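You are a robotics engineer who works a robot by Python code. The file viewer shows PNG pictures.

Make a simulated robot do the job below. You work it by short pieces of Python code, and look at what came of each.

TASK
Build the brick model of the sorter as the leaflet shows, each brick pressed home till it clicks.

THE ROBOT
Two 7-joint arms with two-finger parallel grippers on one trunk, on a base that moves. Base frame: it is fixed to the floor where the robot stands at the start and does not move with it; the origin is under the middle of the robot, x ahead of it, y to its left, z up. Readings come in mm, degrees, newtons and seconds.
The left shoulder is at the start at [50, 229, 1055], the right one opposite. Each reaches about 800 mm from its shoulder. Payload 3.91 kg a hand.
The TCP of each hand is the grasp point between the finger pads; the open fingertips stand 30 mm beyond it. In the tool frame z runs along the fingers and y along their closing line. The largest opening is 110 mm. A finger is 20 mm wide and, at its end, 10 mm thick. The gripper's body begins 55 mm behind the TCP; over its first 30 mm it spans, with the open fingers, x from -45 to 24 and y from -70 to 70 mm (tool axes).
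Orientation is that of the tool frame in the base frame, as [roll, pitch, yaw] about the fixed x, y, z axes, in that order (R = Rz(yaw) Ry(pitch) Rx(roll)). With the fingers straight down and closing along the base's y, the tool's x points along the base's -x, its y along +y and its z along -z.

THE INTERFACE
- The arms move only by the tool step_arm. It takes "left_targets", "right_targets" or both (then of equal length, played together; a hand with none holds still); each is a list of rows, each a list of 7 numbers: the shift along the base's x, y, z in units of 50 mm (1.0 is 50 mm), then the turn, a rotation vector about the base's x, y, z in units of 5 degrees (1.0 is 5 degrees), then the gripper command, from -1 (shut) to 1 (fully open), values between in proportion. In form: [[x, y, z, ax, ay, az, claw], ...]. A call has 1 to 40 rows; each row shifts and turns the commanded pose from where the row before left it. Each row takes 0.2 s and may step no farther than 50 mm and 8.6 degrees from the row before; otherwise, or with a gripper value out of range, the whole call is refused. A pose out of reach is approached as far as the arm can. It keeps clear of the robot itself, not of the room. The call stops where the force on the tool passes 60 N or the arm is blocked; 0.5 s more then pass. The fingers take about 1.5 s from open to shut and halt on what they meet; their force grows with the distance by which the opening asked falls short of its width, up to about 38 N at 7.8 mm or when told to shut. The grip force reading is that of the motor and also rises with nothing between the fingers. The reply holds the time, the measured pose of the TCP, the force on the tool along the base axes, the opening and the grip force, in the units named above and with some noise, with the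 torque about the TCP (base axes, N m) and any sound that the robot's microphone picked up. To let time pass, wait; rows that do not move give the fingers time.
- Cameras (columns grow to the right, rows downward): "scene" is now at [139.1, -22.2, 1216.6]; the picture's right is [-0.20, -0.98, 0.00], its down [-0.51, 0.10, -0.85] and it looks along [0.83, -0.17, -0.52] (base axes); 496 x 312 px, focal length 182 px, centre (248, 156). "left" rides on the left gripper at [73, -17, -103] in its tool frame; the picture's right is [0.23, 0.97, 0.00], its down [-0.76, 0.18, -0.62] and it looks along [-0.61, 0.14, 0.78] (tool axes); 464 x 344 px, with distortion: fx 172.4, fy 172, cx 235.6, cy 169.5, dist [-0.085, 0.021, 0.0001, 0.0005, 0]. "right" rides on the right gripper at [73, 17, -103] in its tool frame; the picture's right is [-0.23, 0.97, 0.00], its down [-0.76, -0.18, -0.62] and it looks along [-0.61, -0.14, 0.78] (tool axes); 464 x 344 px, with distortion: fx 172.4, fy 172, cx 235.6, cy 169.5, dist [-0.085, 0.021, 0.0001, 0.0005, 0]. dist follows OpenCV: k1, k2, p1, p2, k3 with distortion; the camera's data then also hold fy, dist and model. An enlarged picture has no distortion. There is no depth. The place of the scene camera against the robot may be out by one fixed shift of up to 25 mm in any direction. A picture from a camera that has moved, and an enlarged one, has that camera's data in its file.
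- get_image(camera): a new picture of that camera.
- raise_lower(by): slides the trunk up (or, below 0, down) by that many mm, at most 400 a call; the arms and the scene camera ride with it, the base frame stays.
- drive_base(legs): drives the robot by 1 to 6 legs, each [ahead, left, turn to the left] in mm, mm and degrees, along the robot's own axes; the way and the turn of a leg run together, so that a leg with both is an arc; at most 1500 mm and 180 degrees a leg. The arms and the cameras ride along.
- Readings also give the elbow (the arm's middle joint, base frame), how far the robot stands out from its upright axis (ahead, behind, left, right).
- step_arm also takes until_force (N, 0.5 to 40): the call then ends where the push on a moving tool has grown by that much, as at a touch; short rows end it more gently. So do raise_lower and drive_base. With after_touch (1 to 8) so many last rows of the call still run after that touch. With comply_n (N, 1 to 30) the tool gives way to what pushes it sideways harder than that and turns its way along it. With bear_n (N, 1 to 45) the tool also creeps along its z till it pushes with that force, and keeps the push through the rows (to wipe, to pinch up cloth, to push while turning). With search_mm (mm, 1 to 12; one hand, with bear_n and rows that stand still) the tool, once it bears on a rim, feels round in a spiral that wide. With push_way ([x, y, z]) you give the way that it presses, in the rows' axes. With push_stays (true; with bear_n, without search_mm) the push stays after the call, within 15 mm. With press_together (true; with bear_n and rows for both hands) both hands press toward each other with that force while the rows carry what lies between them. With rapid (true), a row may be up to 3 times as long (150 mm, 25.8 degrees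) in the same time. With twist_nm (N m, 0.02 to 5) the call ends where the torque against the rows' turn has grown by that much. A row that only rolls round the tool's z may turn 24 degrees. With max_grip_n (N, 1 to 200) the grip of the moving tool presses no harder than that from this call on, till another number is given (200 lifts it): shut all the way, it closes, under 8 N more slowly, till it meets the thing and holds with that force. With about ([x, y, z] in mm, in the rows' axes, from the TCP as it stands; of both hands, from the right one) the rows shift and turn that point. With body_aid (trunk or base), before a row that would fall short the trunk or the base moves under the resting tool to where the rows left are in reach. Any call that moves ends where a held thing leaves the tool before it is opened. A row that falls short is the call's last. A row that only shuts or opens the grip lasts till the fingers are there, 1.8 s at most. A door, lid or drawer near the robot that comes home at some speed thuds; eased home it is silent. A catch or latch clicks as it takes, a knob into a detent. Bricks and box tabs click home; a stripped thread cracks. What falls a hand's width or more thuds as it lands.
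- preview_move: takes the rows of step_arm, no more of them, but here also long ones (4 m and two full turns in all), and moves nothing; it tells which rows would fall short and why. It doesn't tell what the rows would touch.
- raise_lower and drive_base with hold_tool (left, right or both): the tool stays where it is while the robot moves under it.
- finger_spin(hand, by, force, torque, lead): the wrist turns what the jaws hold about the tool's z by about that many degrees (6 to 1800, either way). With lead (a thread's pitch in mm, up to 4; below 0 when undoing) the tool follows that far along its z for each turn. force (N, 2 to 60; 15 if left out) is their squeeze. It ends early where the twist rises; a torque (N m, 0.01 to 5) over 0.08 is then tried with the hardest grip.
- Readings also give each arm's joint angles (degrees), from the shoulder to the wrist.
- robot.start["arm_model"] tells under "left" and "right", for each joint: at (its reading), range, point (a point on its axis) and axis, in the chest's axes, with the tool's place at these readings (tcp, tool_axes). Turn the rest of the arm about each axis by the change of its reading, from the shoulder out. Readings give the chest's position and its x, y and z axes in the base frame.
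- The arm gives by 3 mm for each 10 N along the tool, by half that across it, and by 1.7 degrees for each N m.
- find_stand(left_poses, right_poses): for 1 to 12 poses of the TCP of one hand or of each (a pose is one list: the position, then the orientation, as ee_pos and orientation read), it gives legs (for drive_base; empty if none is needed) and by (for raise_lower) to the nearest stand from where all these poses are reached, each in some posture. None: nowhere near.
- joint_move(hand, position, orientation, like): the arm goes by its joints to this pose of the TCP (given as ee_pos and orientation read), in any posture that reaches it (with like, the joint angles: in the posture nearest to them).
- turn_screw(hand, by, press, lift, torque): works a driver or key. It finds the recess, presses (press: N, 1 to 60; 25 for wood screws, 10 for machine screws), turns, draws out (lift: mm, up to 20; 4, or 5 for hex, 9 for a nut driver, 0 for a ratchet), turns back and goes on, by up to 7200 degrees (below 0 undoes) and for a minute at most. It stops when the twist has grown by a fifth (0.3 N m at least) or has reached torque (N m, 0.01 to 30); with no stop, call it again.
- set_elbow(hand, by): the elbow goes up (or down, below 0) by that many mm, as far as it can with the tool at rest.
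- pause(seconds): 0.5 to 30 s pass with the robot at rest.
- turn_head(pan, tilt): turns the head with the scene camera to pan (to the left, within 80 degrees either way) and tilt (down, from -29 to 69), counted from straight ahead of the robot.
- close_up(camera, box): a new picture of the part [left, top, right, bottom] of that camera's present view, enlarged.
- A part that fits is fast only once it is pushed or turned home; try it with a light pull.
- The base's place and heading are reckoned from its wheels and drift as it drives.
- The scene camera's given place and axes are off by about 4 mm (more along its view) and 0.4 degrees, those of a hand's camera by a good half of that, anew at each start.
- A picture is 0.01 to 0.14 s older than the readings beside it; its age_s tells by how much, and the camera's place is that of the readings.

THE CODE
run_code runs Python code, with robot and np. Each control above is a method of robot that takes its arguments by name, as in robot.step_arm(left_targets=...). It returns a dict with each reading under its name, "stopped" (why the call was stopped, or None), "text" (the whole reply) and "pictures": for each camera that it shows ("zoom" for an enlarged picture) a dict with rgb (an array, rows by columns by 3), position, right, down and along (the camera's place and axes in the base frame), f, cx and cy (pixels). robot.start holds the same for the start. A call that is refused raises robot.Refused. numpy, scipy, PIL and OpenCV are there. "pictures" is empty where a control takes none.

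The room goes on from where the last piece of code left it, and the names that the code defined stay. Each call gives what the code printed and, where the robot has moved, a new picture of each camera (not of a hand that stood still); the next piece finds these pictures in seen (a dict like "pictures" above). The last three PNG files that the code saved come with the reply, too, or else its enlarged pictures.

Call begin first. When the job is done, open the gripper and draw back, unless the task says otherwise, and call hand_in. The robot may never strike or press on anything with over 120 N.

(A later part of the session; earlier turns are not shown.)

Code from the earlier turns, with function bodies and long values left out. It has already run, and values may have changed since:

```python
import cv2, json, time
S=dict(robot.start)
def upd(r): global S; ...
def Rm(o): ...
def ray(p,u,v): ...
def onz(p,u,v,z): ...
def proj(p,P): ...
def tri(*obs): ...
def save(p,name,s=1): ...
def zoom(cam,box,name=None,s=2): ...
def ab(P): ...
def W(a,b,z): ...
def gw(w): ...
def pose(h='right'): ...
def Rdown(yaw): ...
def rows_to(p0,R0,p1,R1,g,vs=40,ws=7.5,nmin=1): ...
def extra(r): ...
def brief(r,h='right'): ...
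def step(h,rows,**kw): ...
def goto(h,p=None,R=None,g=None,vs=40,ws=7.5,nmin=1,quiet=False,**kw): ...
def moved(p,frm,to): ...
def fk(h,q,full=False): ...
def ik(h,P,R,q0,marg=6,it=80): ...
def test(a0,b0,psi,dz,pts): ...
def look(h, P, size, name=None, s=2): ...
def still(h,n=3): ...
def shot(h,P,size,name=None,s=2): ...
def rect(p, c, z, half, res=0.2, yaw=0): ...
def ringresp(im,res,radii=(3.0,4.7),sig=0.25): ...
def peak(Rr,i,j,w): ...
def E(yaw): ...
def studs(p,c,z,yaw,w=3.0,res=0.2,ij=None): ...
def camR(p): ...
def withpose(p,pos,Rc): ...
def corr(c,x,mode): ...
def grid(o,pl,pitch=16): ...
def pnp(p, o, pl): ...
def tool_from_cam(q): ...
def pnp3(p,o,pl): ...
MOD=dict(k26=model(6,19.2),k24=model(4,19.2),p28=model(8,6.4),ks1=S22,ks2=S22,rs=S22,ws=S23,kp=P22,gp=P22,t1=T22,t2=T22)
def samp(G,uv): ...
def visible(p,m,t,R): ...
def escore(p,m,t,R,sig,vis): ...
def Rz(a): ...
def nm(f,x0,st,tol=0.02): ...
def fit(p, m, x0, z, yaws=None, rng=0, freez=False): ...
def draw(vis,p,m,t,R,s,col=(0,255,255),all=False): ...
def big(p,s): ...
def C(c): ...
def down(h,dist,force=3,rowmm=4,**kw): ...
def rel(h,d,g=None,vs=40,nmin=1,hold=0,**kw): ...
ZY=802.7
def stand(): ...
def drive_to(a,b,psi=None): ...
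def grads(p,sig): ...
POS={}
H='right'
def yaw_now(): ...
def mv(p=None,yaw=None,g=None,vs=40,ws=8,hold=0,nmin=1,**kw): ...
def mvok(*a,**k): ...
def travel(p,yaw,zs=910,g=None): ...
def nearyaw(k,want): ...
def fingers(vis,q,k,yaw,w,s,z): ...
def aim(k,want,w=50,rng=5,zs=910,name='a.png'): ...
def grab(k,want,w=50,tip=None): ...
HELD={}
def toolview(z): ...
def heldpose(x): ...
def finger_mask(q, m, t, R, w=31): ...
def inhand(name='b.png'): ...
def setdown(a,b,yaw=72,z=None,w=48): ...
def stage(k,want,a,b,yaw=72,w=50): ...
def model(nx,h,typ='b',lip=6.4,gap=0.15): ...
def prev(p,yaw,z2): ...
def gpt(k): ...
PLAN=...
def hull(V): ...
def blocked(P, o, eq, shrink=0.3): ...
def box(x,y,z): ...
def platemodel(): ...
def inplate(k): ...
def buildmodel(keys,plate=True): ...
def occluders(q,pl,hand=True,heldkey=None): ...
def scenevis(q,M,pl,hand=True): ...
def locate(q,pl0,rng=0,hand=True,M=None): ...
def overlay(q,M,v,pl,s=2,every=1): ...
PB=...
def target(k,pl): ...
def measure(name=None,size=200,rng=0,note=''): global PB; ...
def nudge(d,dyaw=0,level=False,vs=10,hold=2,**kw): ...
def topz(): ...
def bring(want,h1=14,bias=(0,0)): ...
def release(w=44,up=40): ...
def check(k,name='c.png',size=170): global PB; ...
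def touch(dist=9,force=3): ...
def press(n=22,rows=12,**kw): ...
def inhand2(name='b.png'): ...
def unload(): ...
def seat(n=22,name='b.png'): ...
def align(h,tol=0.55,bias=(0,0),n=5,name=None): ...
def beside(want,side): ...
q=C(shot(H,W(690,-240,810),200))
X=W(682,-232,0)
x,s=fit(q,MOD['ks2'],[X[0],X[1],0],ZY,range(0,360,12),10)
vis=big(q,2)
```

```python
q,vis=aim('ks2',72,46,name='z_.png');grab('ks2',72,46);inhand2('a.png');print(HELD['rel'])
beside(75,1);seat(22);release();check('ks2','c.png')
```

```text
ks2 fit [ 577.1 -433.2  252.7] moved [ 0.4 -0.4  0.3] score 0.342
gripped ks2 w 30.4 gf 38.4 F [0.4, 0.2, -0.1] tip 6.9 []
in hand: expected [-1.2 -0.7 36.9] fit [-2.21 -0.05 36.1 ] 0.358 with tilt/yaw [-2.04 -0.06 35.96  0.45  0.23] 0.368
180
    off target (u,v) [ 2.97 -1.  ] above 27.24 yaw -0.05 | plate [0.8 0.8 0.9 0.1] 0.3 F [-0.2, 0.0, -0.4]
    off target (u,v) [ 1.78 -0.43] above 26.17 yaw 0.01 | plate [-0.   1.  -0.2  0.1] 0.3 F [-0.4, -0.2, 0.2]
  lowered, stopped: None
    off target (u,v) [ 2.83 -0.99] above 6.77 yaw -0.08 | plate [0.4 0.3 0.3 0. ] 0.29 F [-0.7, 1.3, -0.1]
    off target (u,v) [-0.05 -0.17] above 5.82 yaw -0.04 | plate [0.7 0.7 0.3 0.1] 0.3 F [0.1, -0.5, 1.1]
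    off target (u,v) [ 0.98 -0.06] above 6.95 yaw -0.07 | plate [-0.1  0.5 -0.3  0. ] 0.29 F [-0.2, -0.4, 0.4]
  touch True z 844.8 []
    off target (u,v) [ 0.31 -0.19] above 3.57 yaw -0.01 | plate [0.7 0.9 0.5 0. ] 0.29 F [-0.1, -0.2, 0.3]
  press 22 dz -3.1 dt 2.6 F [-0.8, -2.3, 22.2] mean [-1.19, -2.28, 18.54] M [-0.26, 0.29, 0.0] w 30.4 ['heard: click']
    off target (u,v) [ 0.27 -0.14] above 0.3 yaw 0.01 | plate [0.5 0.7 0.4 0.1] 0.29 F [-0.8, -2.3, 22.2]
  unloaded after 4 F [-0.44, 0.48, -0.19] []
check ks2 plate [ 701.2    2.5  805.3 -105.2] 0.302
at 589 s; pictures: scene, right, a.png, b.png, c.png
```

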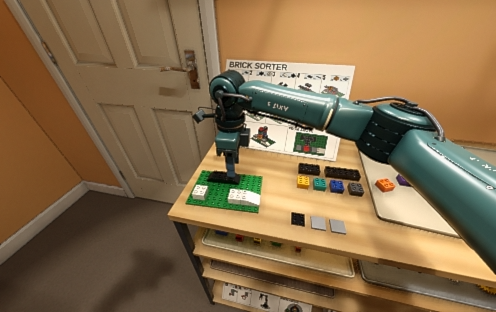

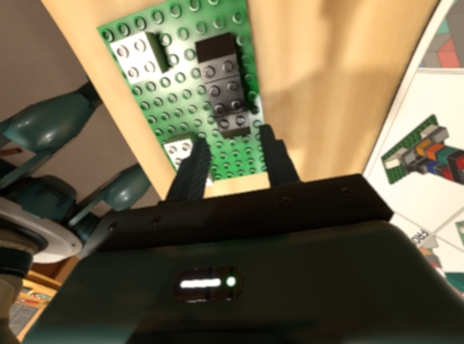

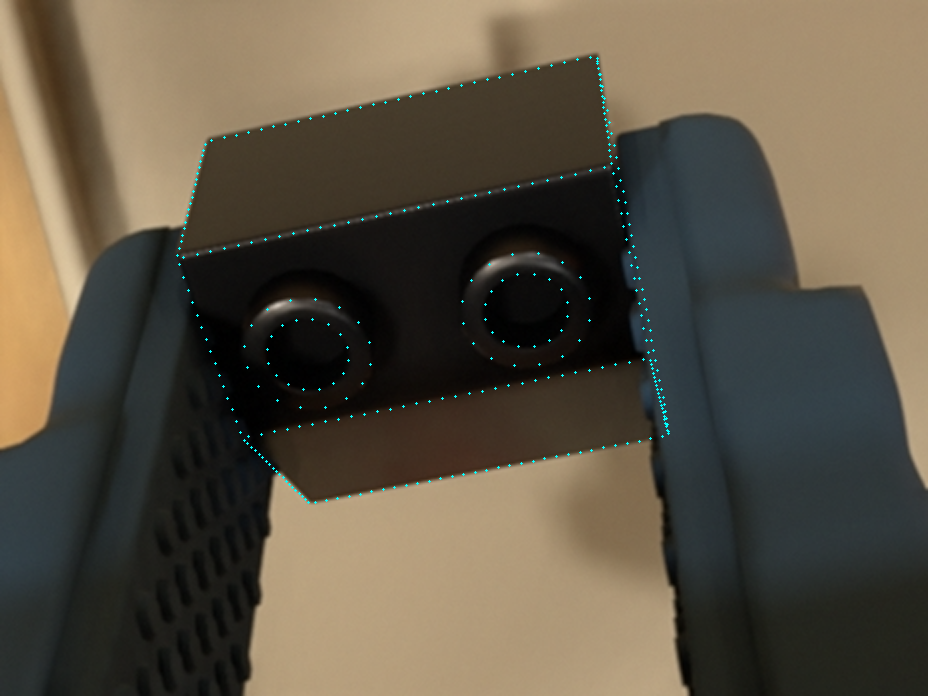

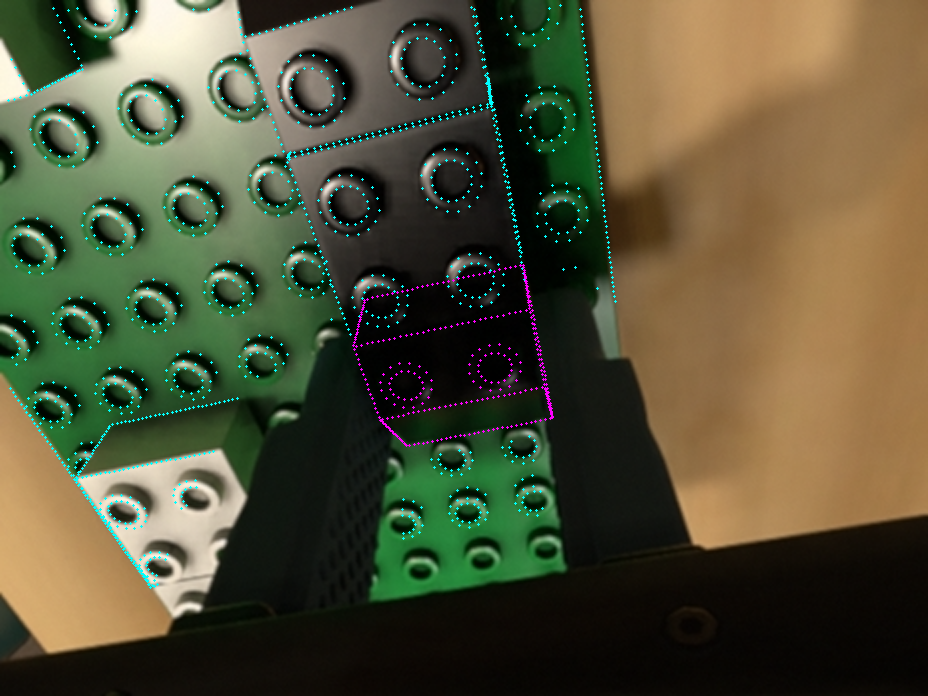

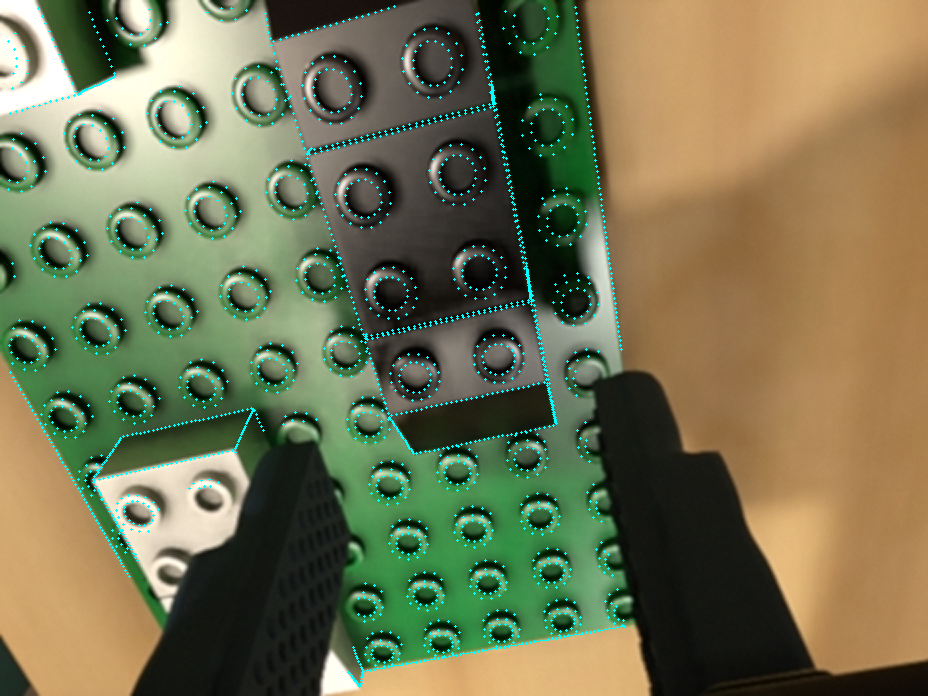

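```python
q,vis=aim('k24',72,46,name='z_.png');grab('k24',72,46);inhand2('a.png');print(HELD['rel'])
bring(75);align(6.5,name='b.png');seat(34);release();check('k24','c.png')
```

```text
k24 fit [ 748.9 -253.4  252.3] moved [0.6 0.2 0.3] score 0.308
gripped k24 w 30.2 gf 38.0 F [0.0, -0.3, 0.3] tip 7.0 []
in hand: expected [-1.3  2.2 37. ] fit [-1.2   0.04 37.51] 0.253 with tilt/yaw [-1.21  0.15 37.13 -0.82  0.32] 0.266
180
    off target (u,v) [ 0.76 -0.53] above 11.3 yaw -0.07 | plate [-1.1  0.5 -0.6  0.2] 0.35 F [0.3, 0.1, -0.5]
    off target (u,v) [-1.   -0.62] above 6.32 yaw -0.02 | plate [-0.2  0.2 -0.6  0.1] 0.33 F [0.1, -0.9, -0.2]
    off target (u,v) [-0.1   0.49] above 6.21 yaw -0.06 | plate [-0.   1.   0.3  0.3] 0.34 F [0.5, 0.1, 0.0]
  touch True z 865.9 []
    off target (u,v) [-0.21 -0.05] above 3.8 yaw 0.04 | plate [ 0.4  0.9  0.2 -0. ] 0.33 F [0.2, 0.1, -0.4]
  press 34 dz -3.9 dt 2.5 F [-1.6, -3.6, 34.0] mean [-1.54, -3.2, 27.18] M [-0.19, 0.27, 0.04] w 30.2 ['heard: click']
    off target (u,v) [-0.26 -0.05] above 0.37 yaw 0.06 | plate [0.1 0.4 0.2 0. ] 0.33 F [-1.6, -3.6, 34.0]
  unloaded after 4 F [0.03, -0.75, 2.5] []
check k24 plate [ 701.7    2.8  806.4 -105.1] 0.294
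at 614 s; pictures: scene, right, a.png, b.png, c.png
```

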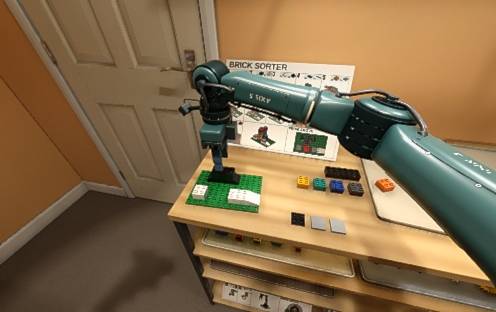

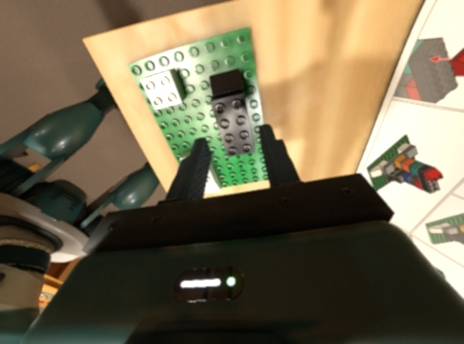

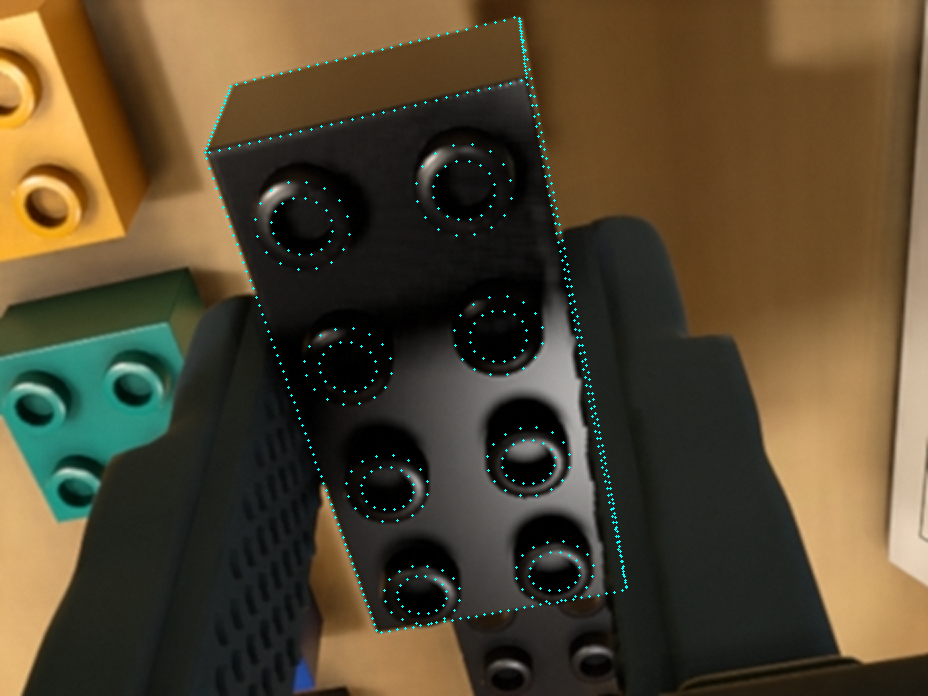

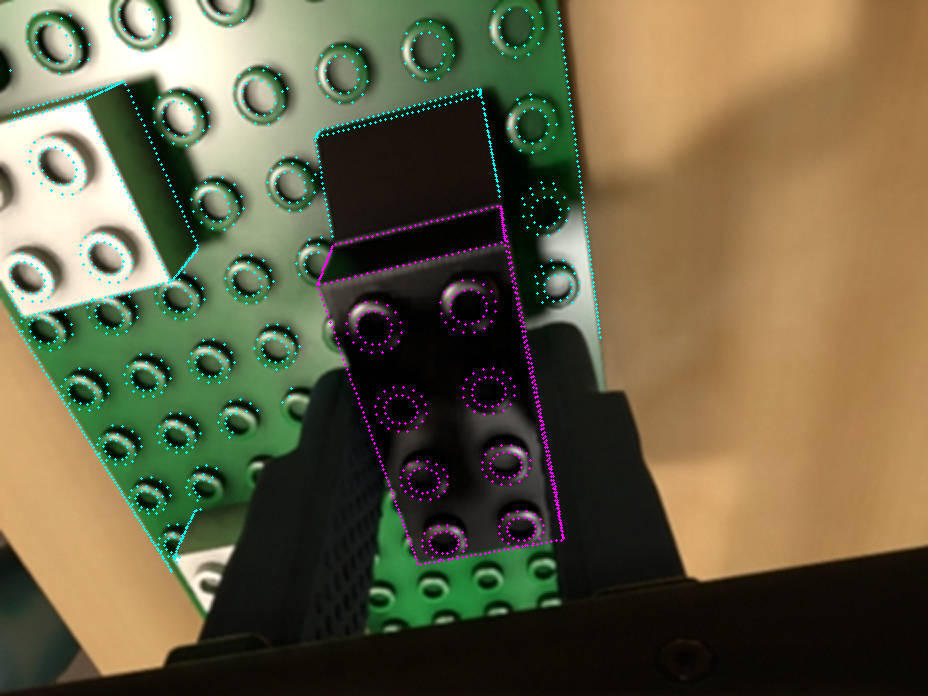

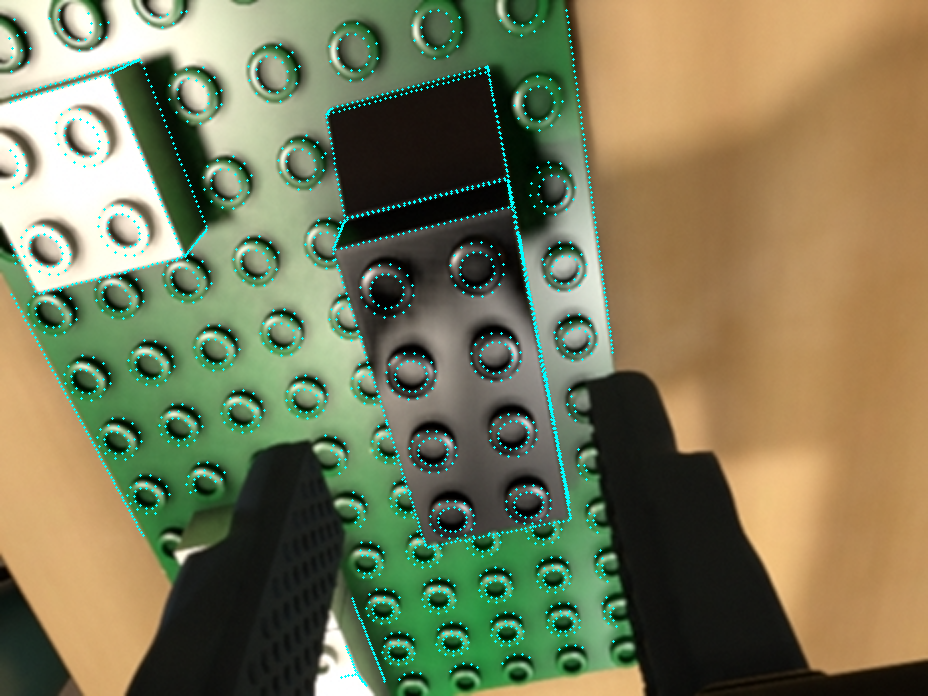

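```python
q,vis=aim('p28',67,46,name='a.png');grab('p28',67,46);inhand2('b.png');print(HELD['rel'])
bring(75);align(7,name='c.png')
```

```text
p28 fit [ 565.  -581.2   67. ] moved [ 0.8 -0.5  0.2] score 0.248
touch at 0.8 True
gripped p28 w 30.8 gf 37.9 F [-1.0, 0.3, -0.1] tip 0.8 []
in hand: expected [-1.  -0.6 30.8] fit [ 0.56  0.04 31.29] 0.204 with tilt/yaw [ 0.35 -0.08 31.78 -0.91 -0.42] 0.21
0
    off target (u,v) [-1.15  1.  ] above 13.12 yaw -0.01 | plate [-0.4  0.6  0.1 -0.1] 0.22 F [-0.3, 0.3, -0.6]
    off target (u,v) [ 0.07 -0.45] above 7.3 yaw -0.03 | plate [-0.3 -0.   0.6  0. ] 0.2 F [0.1, -0.7, 0.5]
at 634 s; pictures: scene, right, a.png, b.png, c.png
```

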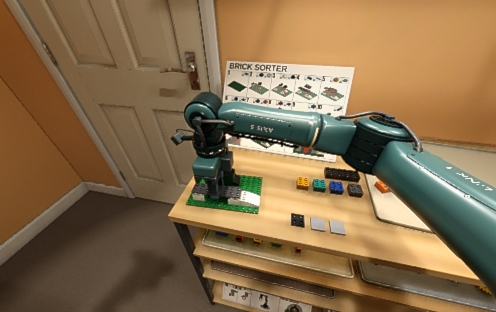

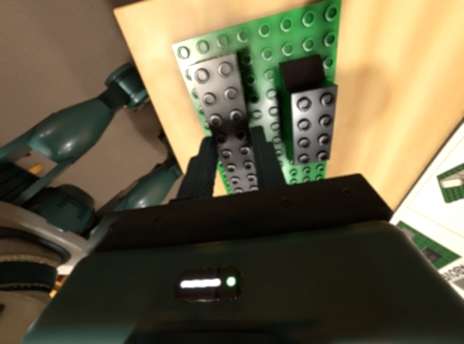

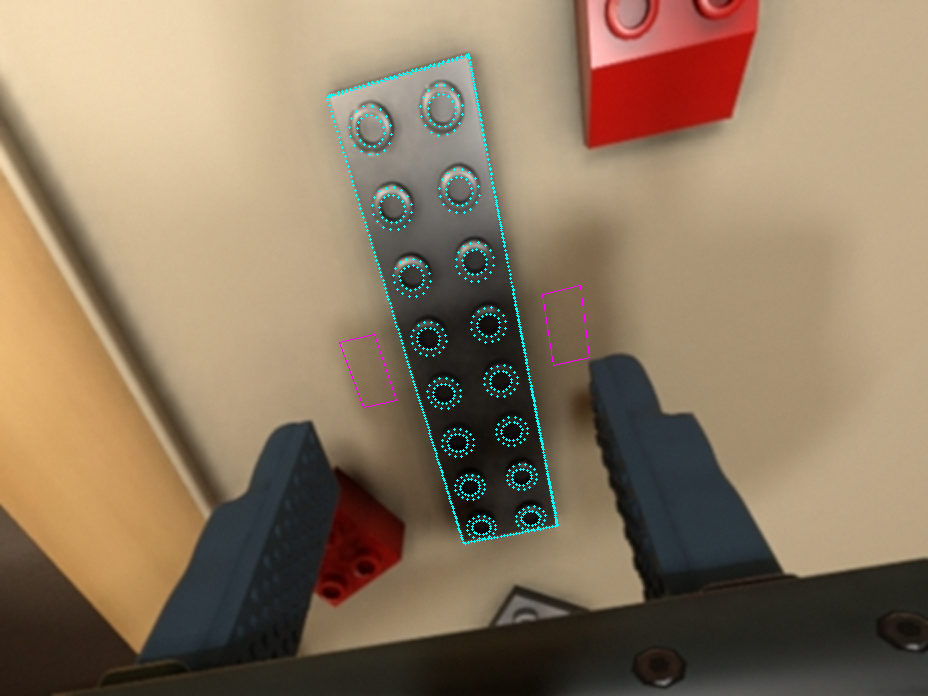

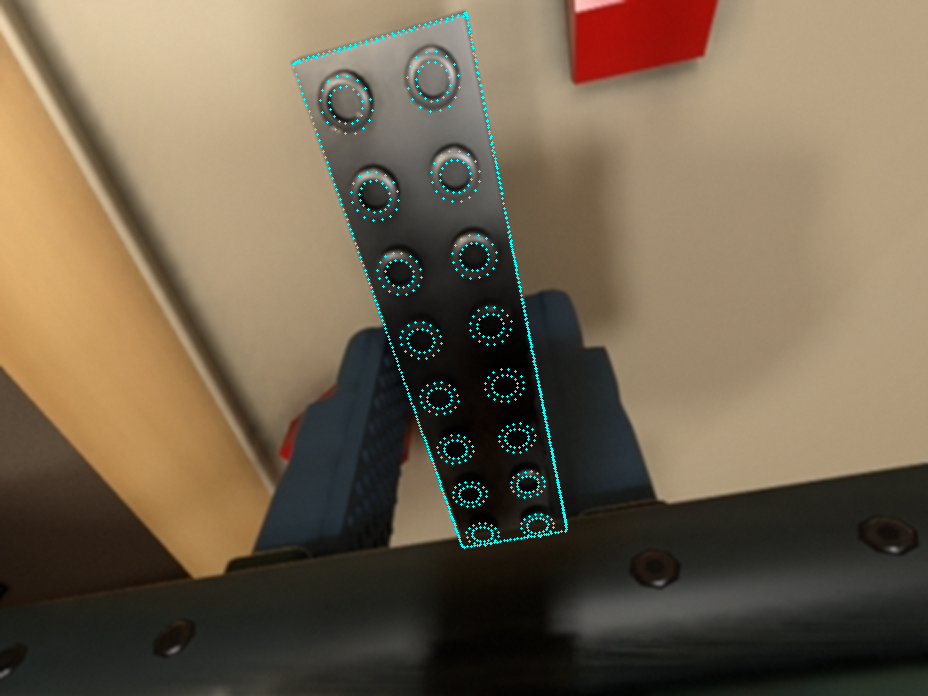

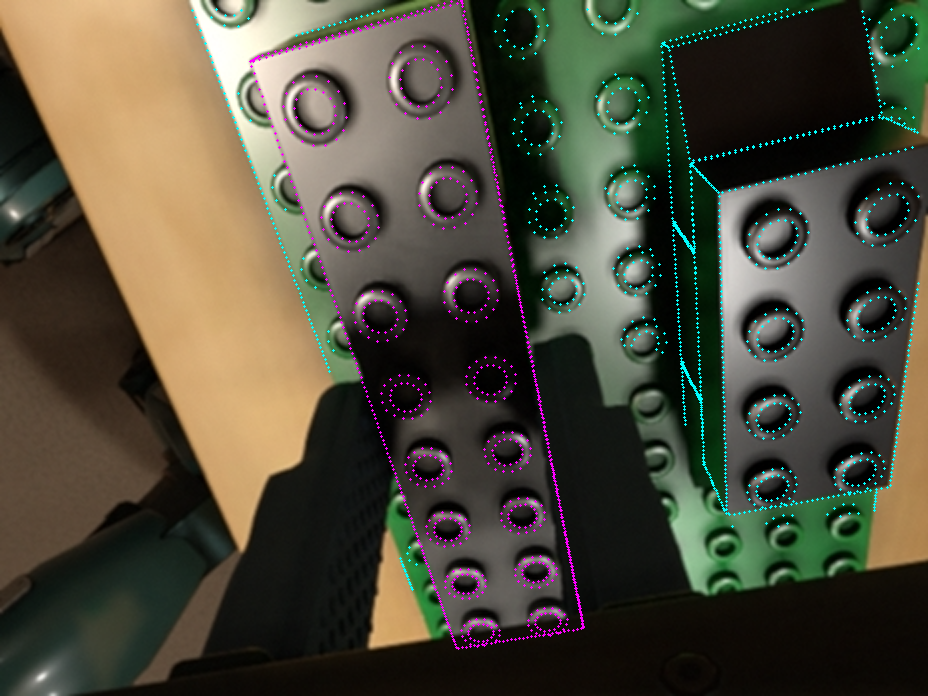

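```python
seat(34);release();check('p28','a.png',230)
mvok(pose(H)[0]+np.array([30,-40,40]),80)
look('scene',target('p28',PB)[0],84,'c.png')
```

```text
touch True z 859.7 []
    off target (u,v) [ 0.32 -0.17] above 3.32 yaw -0.0 | plate [ 0.7  0.6 -0.3 -0. ] 0.19 F [-0.2, -0.7, 0.2]
  press 34 dz -4.0 dt 2.6 F [-1.4, -4.8, 33.6] mean [-2.05, -3.81, 27.99] M [-0.18, 0.2, -0.02] w 30.8 ['heard: click']
    off target (u,v) [ 0.28 -0.13] above -0.49 yaw 0.04 | plate [ 0.3  0.7  0.6 -0.1] 0.19 F [-1.4, -4.8, 33.6]
  unloaded after 3 F [0.56, -0.57, 2.95] []
check p28 plate [ 701.5    3.8  804.6 -105.2] 0.235
at 646 s; pictures: scene, right, b.png, a.png, c.png
```

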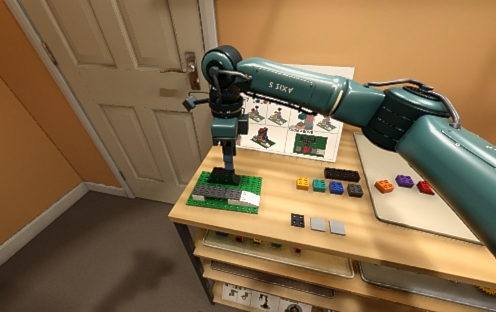

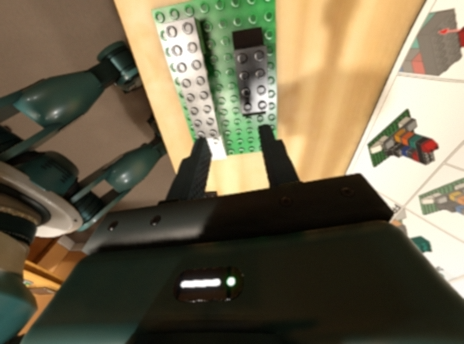

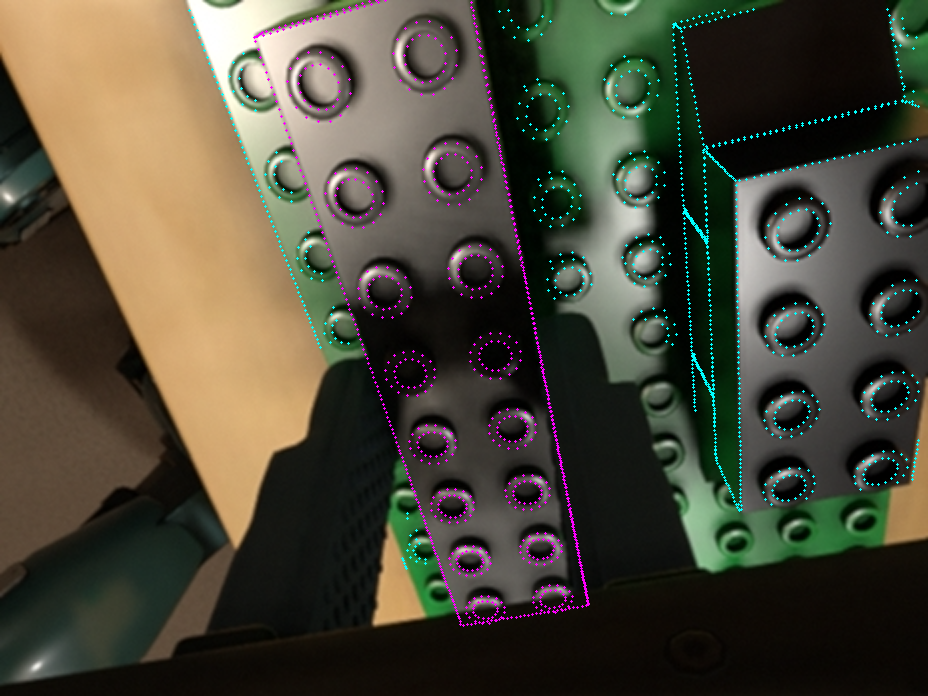

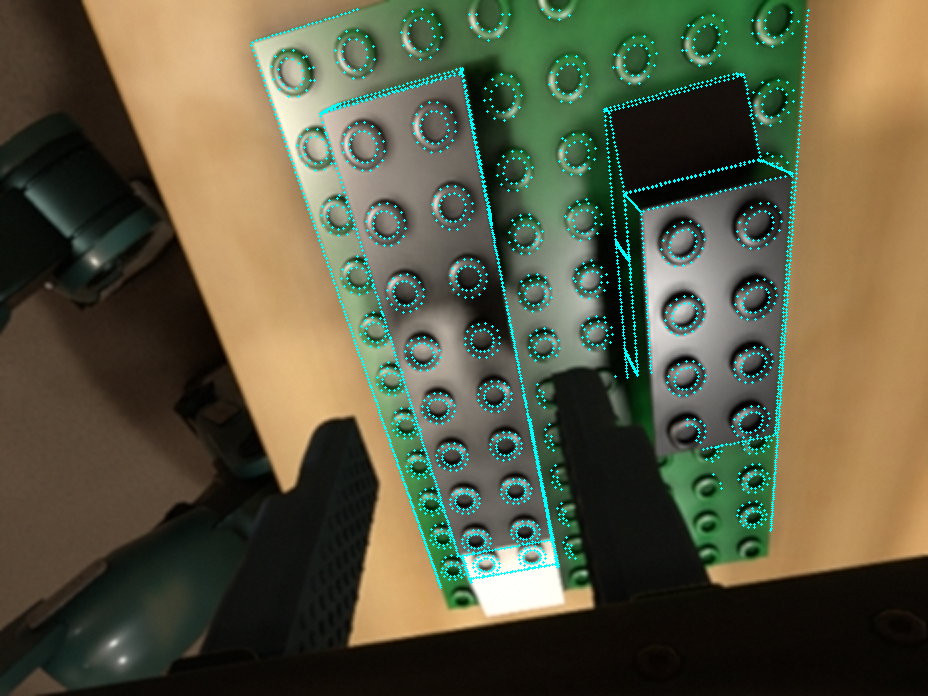

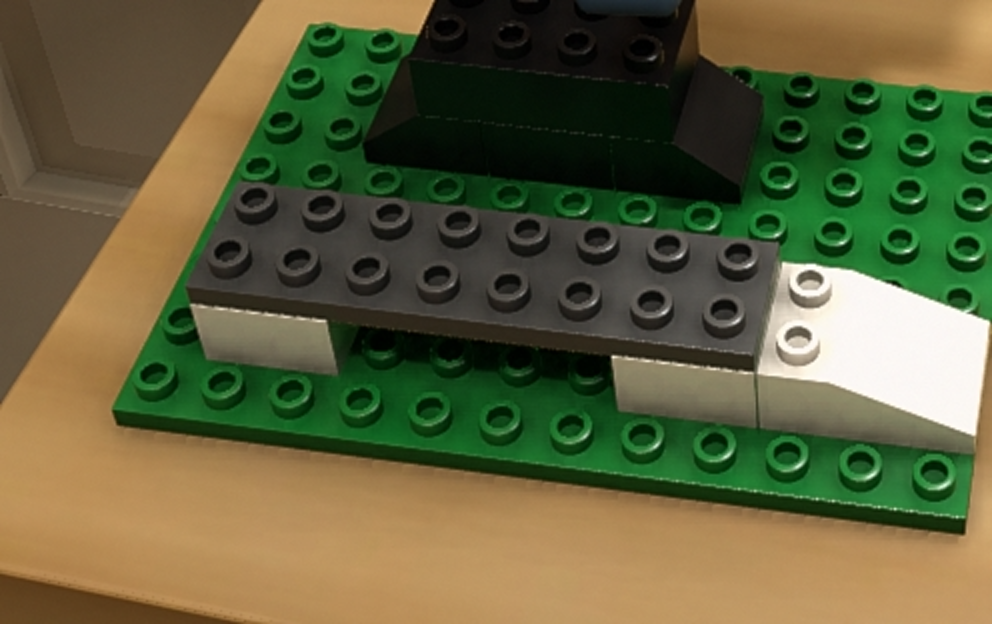

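```python
PLAN['t1'],PLAN['t2']=(32,-32,25.6,0),(-64,-32,25.6,0)
q,vis=aim('t1',72,46,name='z_.png',zs=900);print(S['right_joint angles']);grab('t1',72,46);inhand2('a.png')
bring(75);align(6.5,name='b.png');seat(22);release();check('t1','c.png')
```

```text
t1 fit [ 570.9 -208.3   72.1] moved [ 1.2 -0.8  0.1] score 0.395
[80.4, 59.0, -77.3, 128.7, -91.3, 96.3, -1.1]
touch at 0.4 True
gripped t1 w 30.6 gf 37.7 F [0.7, -0.2, 0.6] tip 0.6 []
in hand: expected [ 0.9  1.1 30.6] fit [ 0.26  0.06 32.22] 0.376 with tilt/yaw [-0.29 -0.11 33.07 -1.11  0.21] 0.384
    off target (u,v) [0.04 0.97] above 12.47 yaw -0.01 | plate [ 0.6 -0.5  0.8  0. ] 0.28 F [1.0, 0.8, -0.1]
    off target (u,v) [0.95 0.45] above 6.7 yaw 0.01 | plate [ 0.6 -0.7  0.5 -0. ] 0.28 F [0.0, -0.2, -0.8]
    off target (u,v) [-0.19  0.23] above 6.83 yaw 0.01 | plate [ 0.4 -0.1  0.2 -0.1] 0.27 F [0.1, -0.8, 0.7]
  touch True z 867.2 []
    off target (u,v) [ 0.13 -0.11] above 2.63 yaw 0.03 | plate [ 2.1 -0.2  1.1 -0.1] 0.28 F [-0.9, 0.9, 0.3]
   plate pose updated
  press 22 dz -4.5 dt 2.5 F [-1.3, -3.2, 22.6] mean [-1.21, -2.85, 18.77] M [-0.03, 0.11, 0.02] w 30.6 ['heard: click']
    off target (u,v) [ 0.11 -0.07] above -0.53 yaw 0.04 | plate [-1.   0.1  0.3 -0. ] 0.29 F [-1.3, -3.2, 22.6]
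  unloaded after 3 F [0.16, -0.46, 1.81] []
check t1 plate [ 703.6    3.2  805.3 -105.1] 0.301
at 672 s; pictures: scene, right, a.png, b.png, c.png
```

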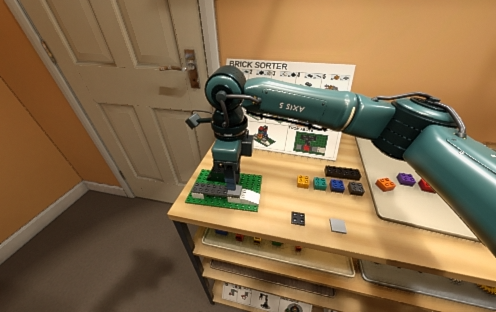

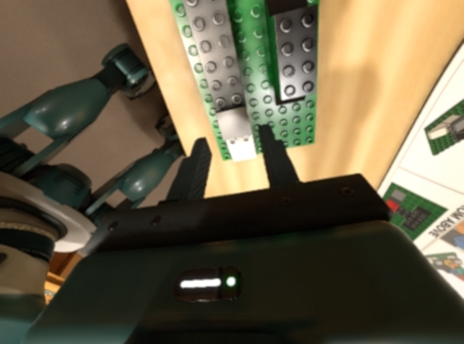

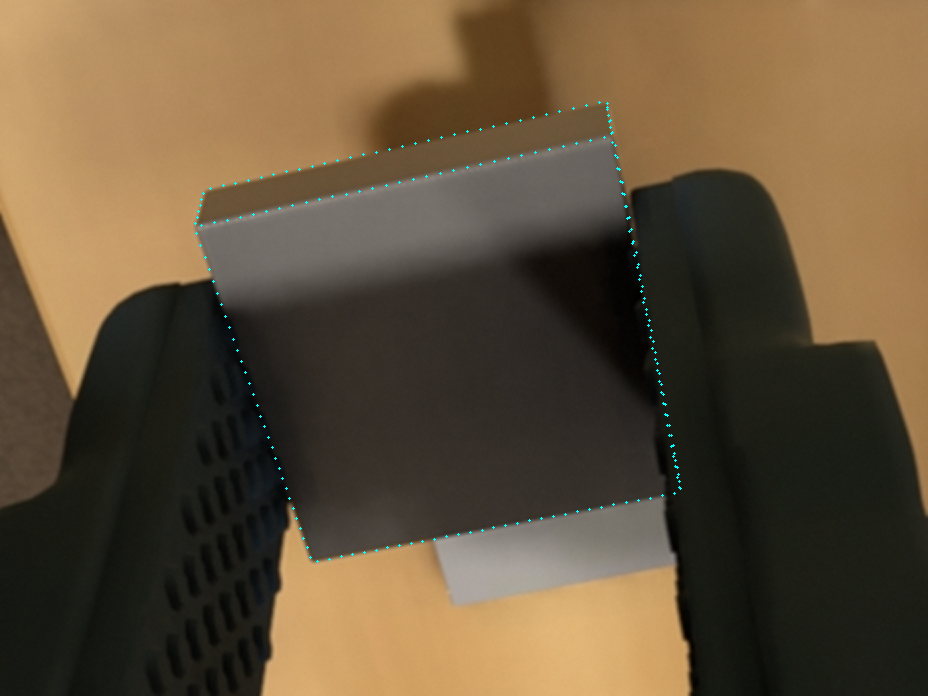

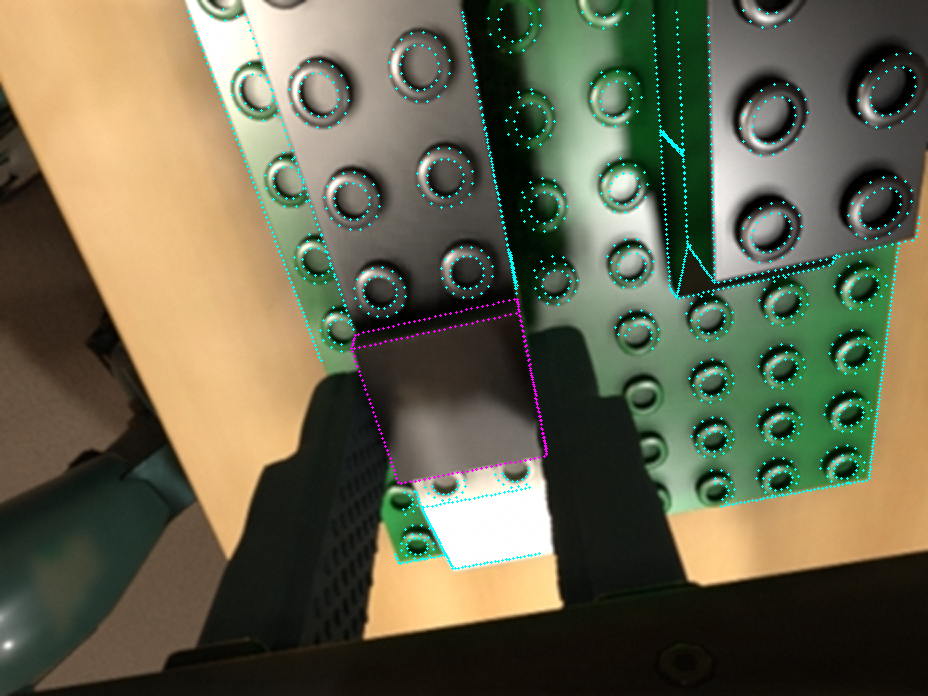

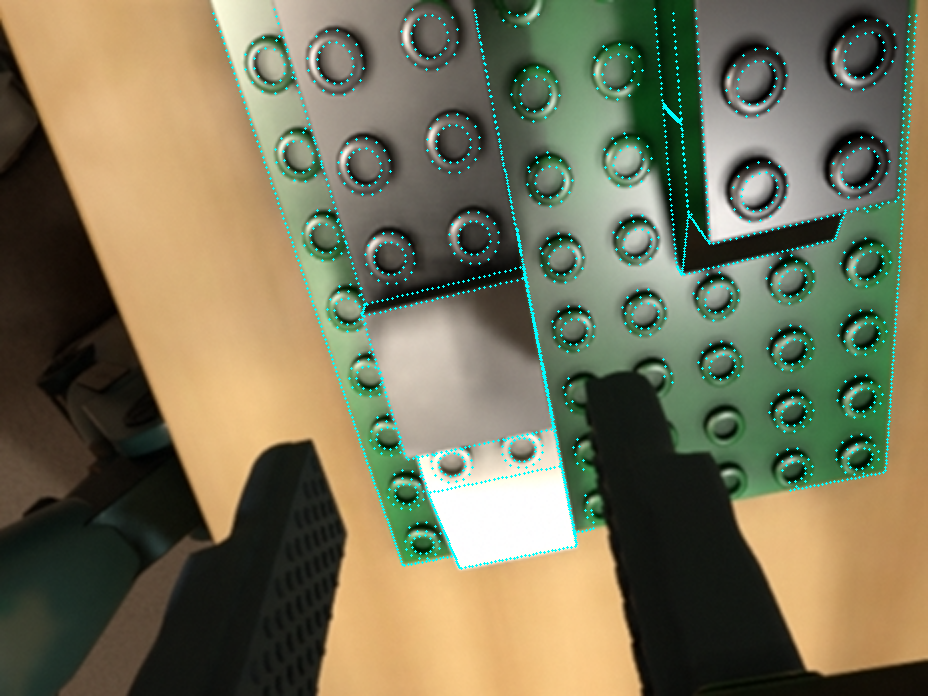

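```python
def travel(p,yaw,zs=910,g=None):
    p=np.array(p,float);p0,_=pose(H)
    near=lambda x:np.linalg.norm(x[:2]-PB[:2])<150
    zsafe=max(zs,topz()+(HELD['t'][2] if HELD else 30)+22)
    way=W(690,60,zsafe)
    if near(p0):
        if p0[2]<zsafe-3: mvok([p0[0],p0[1],zsafe],g=g)
        if not near(p) and zsafe>zs+10: mvok(way,float(np.clip(yaw,60,120)),g=g)
    else:
        if p0[2]<zs-8: mvok([p0[0],p0[1],zs],g=g)
        if near(p) and zsafe>zs+10: mvok(way,yaw,g=g)
    z=max(zsafe if near(p) else zs,p[2])
    mvok([p[0],p[1],z],yaw,g=g)
    if z-p[2]>0.5: mvok(p,yaw,vs=25)
def bring(want,h1=14,bias=(0,0)):
    k=HELD['k'];T,ya=target(k,PB);m=MOD[k];per=90 if(m['nx']==2 and m['typ']!='s') else (180 if m['typ']!='s' else 360)
    y0=ya-HELD['rel'];yaw=y0+per*round((want-y0)/per)
    assert abs(yaw-want)<10,(yaw,want)
    p=T-Rdown(yaw)@(HELD['t']*[1,0,1])+Rz(PB[3])@np.r_[bias,0]
    travel(p+[0,0,h1],yaw,905);nudge([0,0,0],level=True,hold=3)
def small(ims): return np.hstack([cv2.resize(i,(464,348),interpolation=cv2.INTER_AREA) for i in ims])
def do(k,wantpick,wantplace,n=22,w=46,zs=905,rng=5):
    print('==',k)
    q,vis=aim(k,wantpick,w,name='z_.png',zs=zs,rng=rng);grab(k,wantpick,w);im=inhand2(None)
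    bring(wantplace);align(6.5,name='z_.png');seat(n,'z_.png');release();ck=check(k,None)
    return small([vis,im,ck])
o=[do('t2',72,75,zs=895),do('yel',72,75)]
save(np.vstack(o),'a.png');look('scene',target('p28',PB)[0]+[0,0,15],84,'c.png')
```

```text
== t2
t2 fit [ 557.1 -249.6   72.3] moved [1.5 0.3 0.3] score 0.411
touch at 1.3 True
gripped t2 w 30.7 gf 38.1 F [-0.2, -0.1, 0.8] tip 1.6 []
in hand: expected [ 0.   1.6 31.6] fit [-1.12 -0.12 33.06] 0.388 with tilt/yaw [-1.38 -0.17 33.42 -0.7  -0.1 ] 0.394
    off target (u,v) [-0.  -0.4] above 13.69 yaw -0.13 | plate [-1.   0.7  0.5 -0.2] 0.25 F [-0.7, 0.4, 0.7]
    off target (u,v) [-0.8   0.22] above 5.2 yaw -0.12 | plate [-0.7 -0.   0.4 -0. ] 0.25 F [0.4, 0.7, -0.5]
    off target (u,v) [ 0.33 -0.57] above 7.52 yaw -0.13 | plate [-1.1  0.  -0.2 -0.2] 0.26 F [-0.3, -0.6, 0.4]
    off target (u,v) [-0.67  0.33] above 6.18 yaw -0.09 | plate [-1.3  1.2  0.4 -0.1] 0.24 F [-0.2, 0.2, 0.1]
   plate pose updated
    off target (u,v) [0.22 0.53] above 6.35 yaw -0.17 | plate [ 0.4 -1.2 -0.3  0. ] 0.25 F [0.6, -0.6, 0.6]
    off target (u,v) [ 0.41 -0.6 ] above 7.34 yaw -0.11 | plate [ 0.7 -0.7 -0.2 -0.1] 0.25 F [-0.1, -0.4, -0.2]
  touch True z 865.8 []
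    off target (u,v) [ 0.33 -0.06] above 2.17 yaw -0.17 | plate [ 0.3 -0.8  0.3  0.1] 0.26 F [0.5, 0.3, 0.3]
  press 22 dz -3.0 dt 2.7 F [-1.5, -2.0, 22.6] mean [-1.05, -1.48, 18.75] M [-0.24, -0.03, 0.03] w 30.7 ['heard: click']
    off target (u,v) [ 0.26 -0.07] above -1.21 yaw -0.12 | plate [ 0.5 -0.9  0.5 -0.1] 0.26 F [-1.5, -2.0, 22.6]
  unloaded after 2 F [0.75, 1.69, 2.89] []
check t2 plate [ 702.4    3.1  805.3 -105.1] 0.268
== yel
yel fit [ 696.6 -214.7   71.7] moved [ 3.6  0.9 -0.3] score 0.381
gripped yel w 30.6 gf 37.8 F [0.1, -0.3, 0.0] tip 6.6 []
in hand: expected [ 1.5  0.8 36.6] fit [ 0.74  0.27 37.19] 0.3 with tilt/yaw [ 0.63  0.23 37.15 -0.39  0.42] 0.309
    off target (u,v) [-0.75  0.82] above 12.1 yaw 0.03 | plate [-0.4  0.  -0.4  0. ] 0.28 F [0.7, -0.3, -0.4]
    off target (u,v) [-0.66 -0.17] above 6.41 yaw 0.1 | plate [-0.   0.5  0.  -0.1] 0.27 F [0.7, -0.5, -0.2]
    off target (u,v) [ 0.33 -0.03] above 6.29 yaw 0.07 | plate [-0.4  0.2 -0.3 -0. ] 0.27 F [0.1, -0.6, -0.7]
  touch True z 872.1 []
    off target (u,v) [-0.5  -0.12] above 4.12 yaw -0.01 | plate [ 0.   0.3 -0.2  0.1] 0.29 F [0.2, -0.1, -0.6]
  press 22 dz -3.4 dt 2.7 F [-2.1, -2.8, 20.2] mean [-1.32, -2.28, 18.43] M [-0.12, 0.13, -0.01] w 30.6 ['heard: click']
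    off target (u,v) [-0.51 -0.11] above 0.76 yaw 0.1 | plate [ 0.   0.2 -0.4 -0.1] 0.28 F [-2.1, -2.8, 20.2]
  unloaded after 3 F [-0.35, -0.07, 2.17] []
check yel plate [ 702.9    3.5  804.3 -105.2] 0.304
at 724 s; pictures: scene, right, z_.png, a.png, c.png
```

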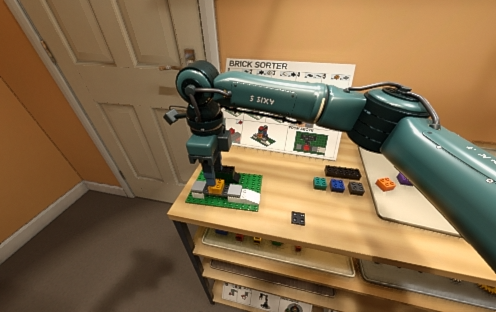

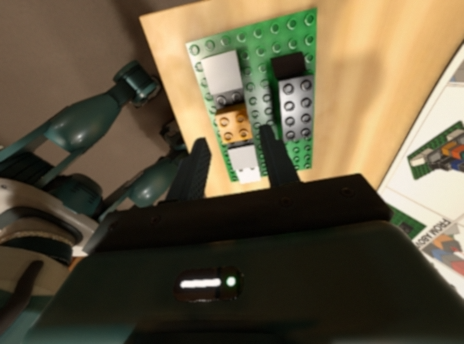

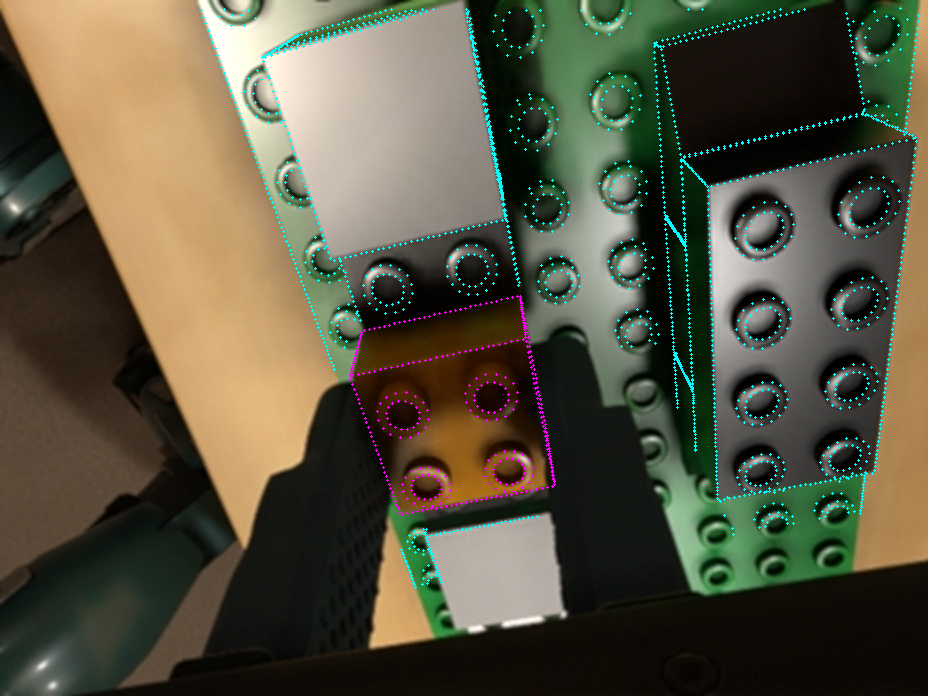

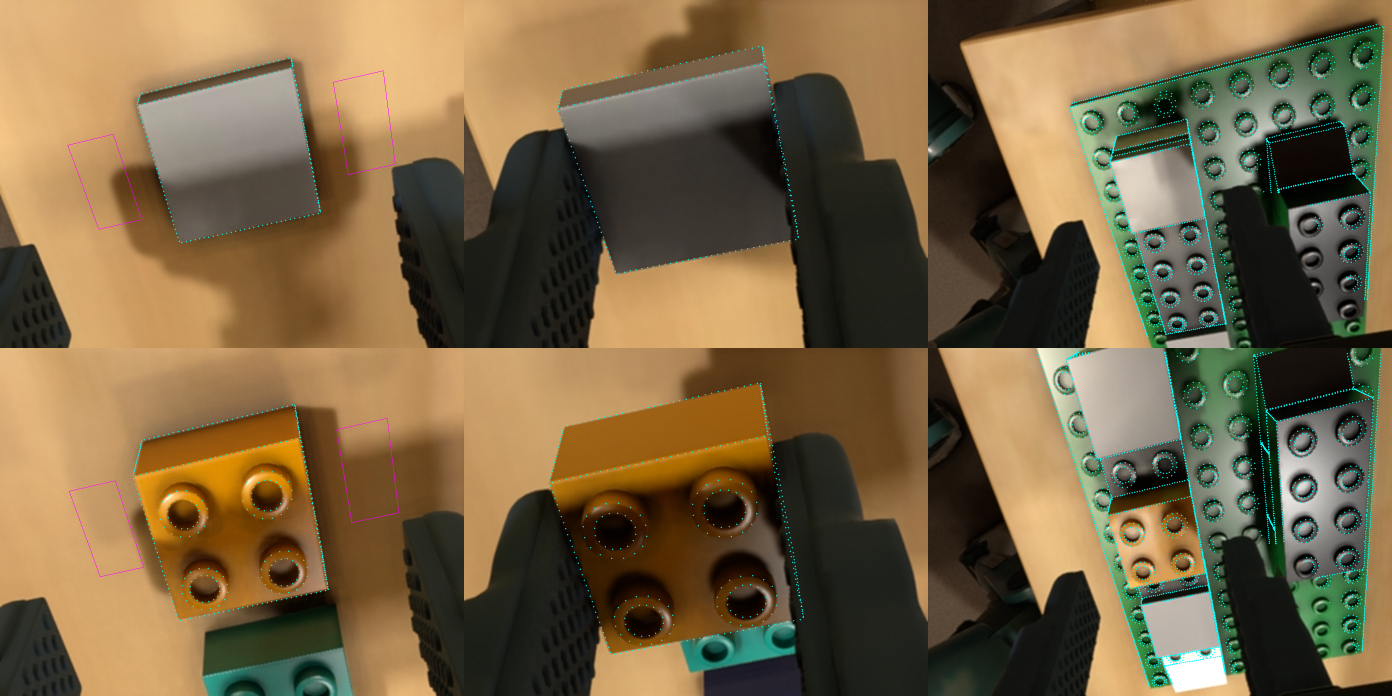

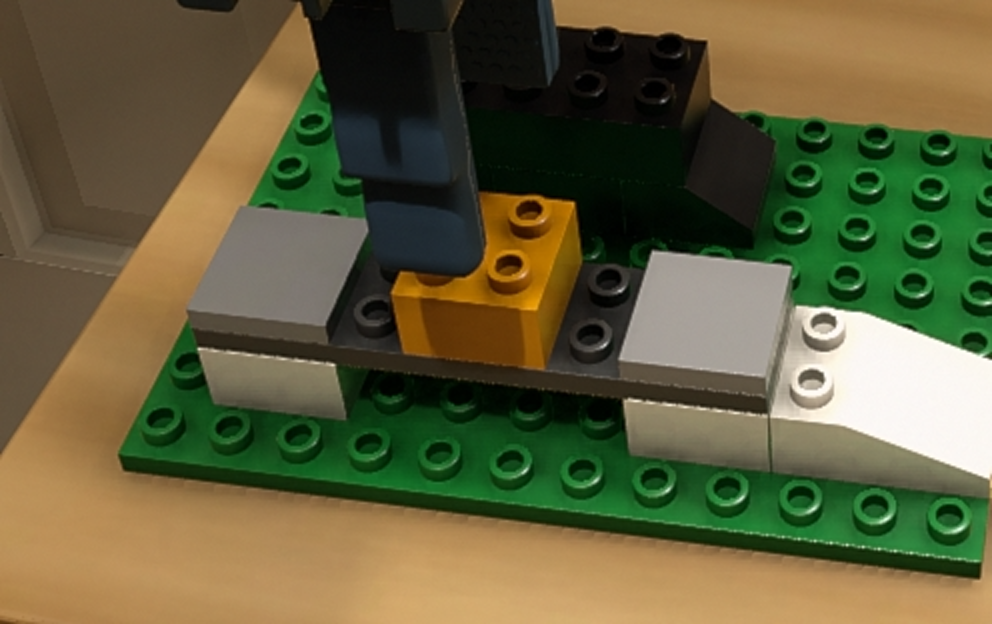

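```python
o=[do('gp',30,75,rng=7.5),do('blue',72,75)]
save(np.vstack(o),'a.png');look('scene',target('p28',PB)[0]+[0,0,25],84,'c.png')
```

```text
== gp
gp fit [ 520.8 -684.8   30. ] moved [ 1.2 -3.   0.3] score 0.281
touch at 1.6 True
gripped gp w 30.8 gf 37.8 F [-0.6, -0.5, 0.4] tip 1.6 []
in hand: expected [ 0.6  0.4 31.6] fit [ 0.41  0.11 30.59] 0.227 with tilt/yaw [ 0.44  0.08 30.53  0.11  0.41] 0.23
    off target (u,v) [-1.13  0.43] above 13.16 yaw -0.24 | plate [ 0.6 -1.3  0.1  0.1] 0.27 F [0.1, -0.6, -0.4]
    off target (u,v) [-0.3  -0.62] above 7.57 yaw -0.16 | plate [-0.7 -1.6 -0.4  0. ] 0.28 F [0.2, -0.6, -0.2]
   plate pose updated
    off target (u,v) [0.21 0.18] above 6.19 yaw -0.26 | plate [-0.6  0.9 -0.6  0.1] 0.28 F [0.2, 0.5, 0.9]
  touch True z 885.5 []
    off target (u,v) [-0.35 -0.11] above 3.74 yaw -0.15 | plate [0.2 0.5 0.2 0.2] 0.28 F [0.3, 0.3, 1.0]
  press 22 dz -4.1 dt 2.6 F [-1.2, -2.3, 21.6] mean [-0.51, -1.94, 18.52] M [-0.12, 0.12, -0.01] w 30.8 ['heard: click']
    off target (u,v) [-0.39 -0.12] above 0.51 yaw -0.16 | plate [ 0.7  0.6 -0.2 -0. ] 0.28 F [-1.2, -2.3, 21.6]
  unloaded after 3 F [-0.22, 0.01, 1.84] []
check gp plate [ 702.7    2.6  805.6 -105.2] 0.301
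== blue
blue fit [ 668.8 -302.8   72.2] moved [ 1.8 -0.3  0.2] score 0.424
gripped blue w 30.3 gf 38.1 F [0.0, -0.4, 0.0] tip 7.4 []
in hand: expected [ 0.2 -0.7 37.4] fit [-0.69  0.04 38.38] 0.323 with tilt/yaw [-8.300e-01 -2.000e-02  3.845e+01 -3.900e-01  4.600e-01] 0.333
    off target (u,v) [-1.67  1.89] above 13.13 yaw -0.67 | plate [-0.4 -0.4  0.2  0. ] 0.3 F [-0.3, 0.5, 0.5]
    off target (u,v) [0.06 0.34] above 7.54 yaw 0.24 | plate [-0.5 -0.7 -0.2  0.2] 0.28 F [-0.5, 0.1, -0.2]
  touch True z 885.9 []
    off target (u,v) [-0.33  0.06] above 3.61 yaw 0.28 | plate [-0.5 -0.2  0.  -0.1] 0.28 F [0.7, -1.2, 0.1]
  press 22 dz -4.5 dt 2.5 F [-0.4, -3.0, 22.3] mean [-0.39, -1.79, 18.33] M [-0.1, 0.14, 0.02] w 30.3 ['heard: click']
    off target (u,v) [-0.39  0.07] above 0.36 yaw 0.3 | plate [-0.3 -0.5 -0.  -0.1] 0.29 F [-0.4, -3.0, 22.3]
  unloaded after 3 F [-0.32, -0.42, 1.85] []
check blue plate [ 702.2    2.5  805.6 -105.3] 0.316
at 779 s; pictures: scene, right, z_.png, a.png, c.png
```

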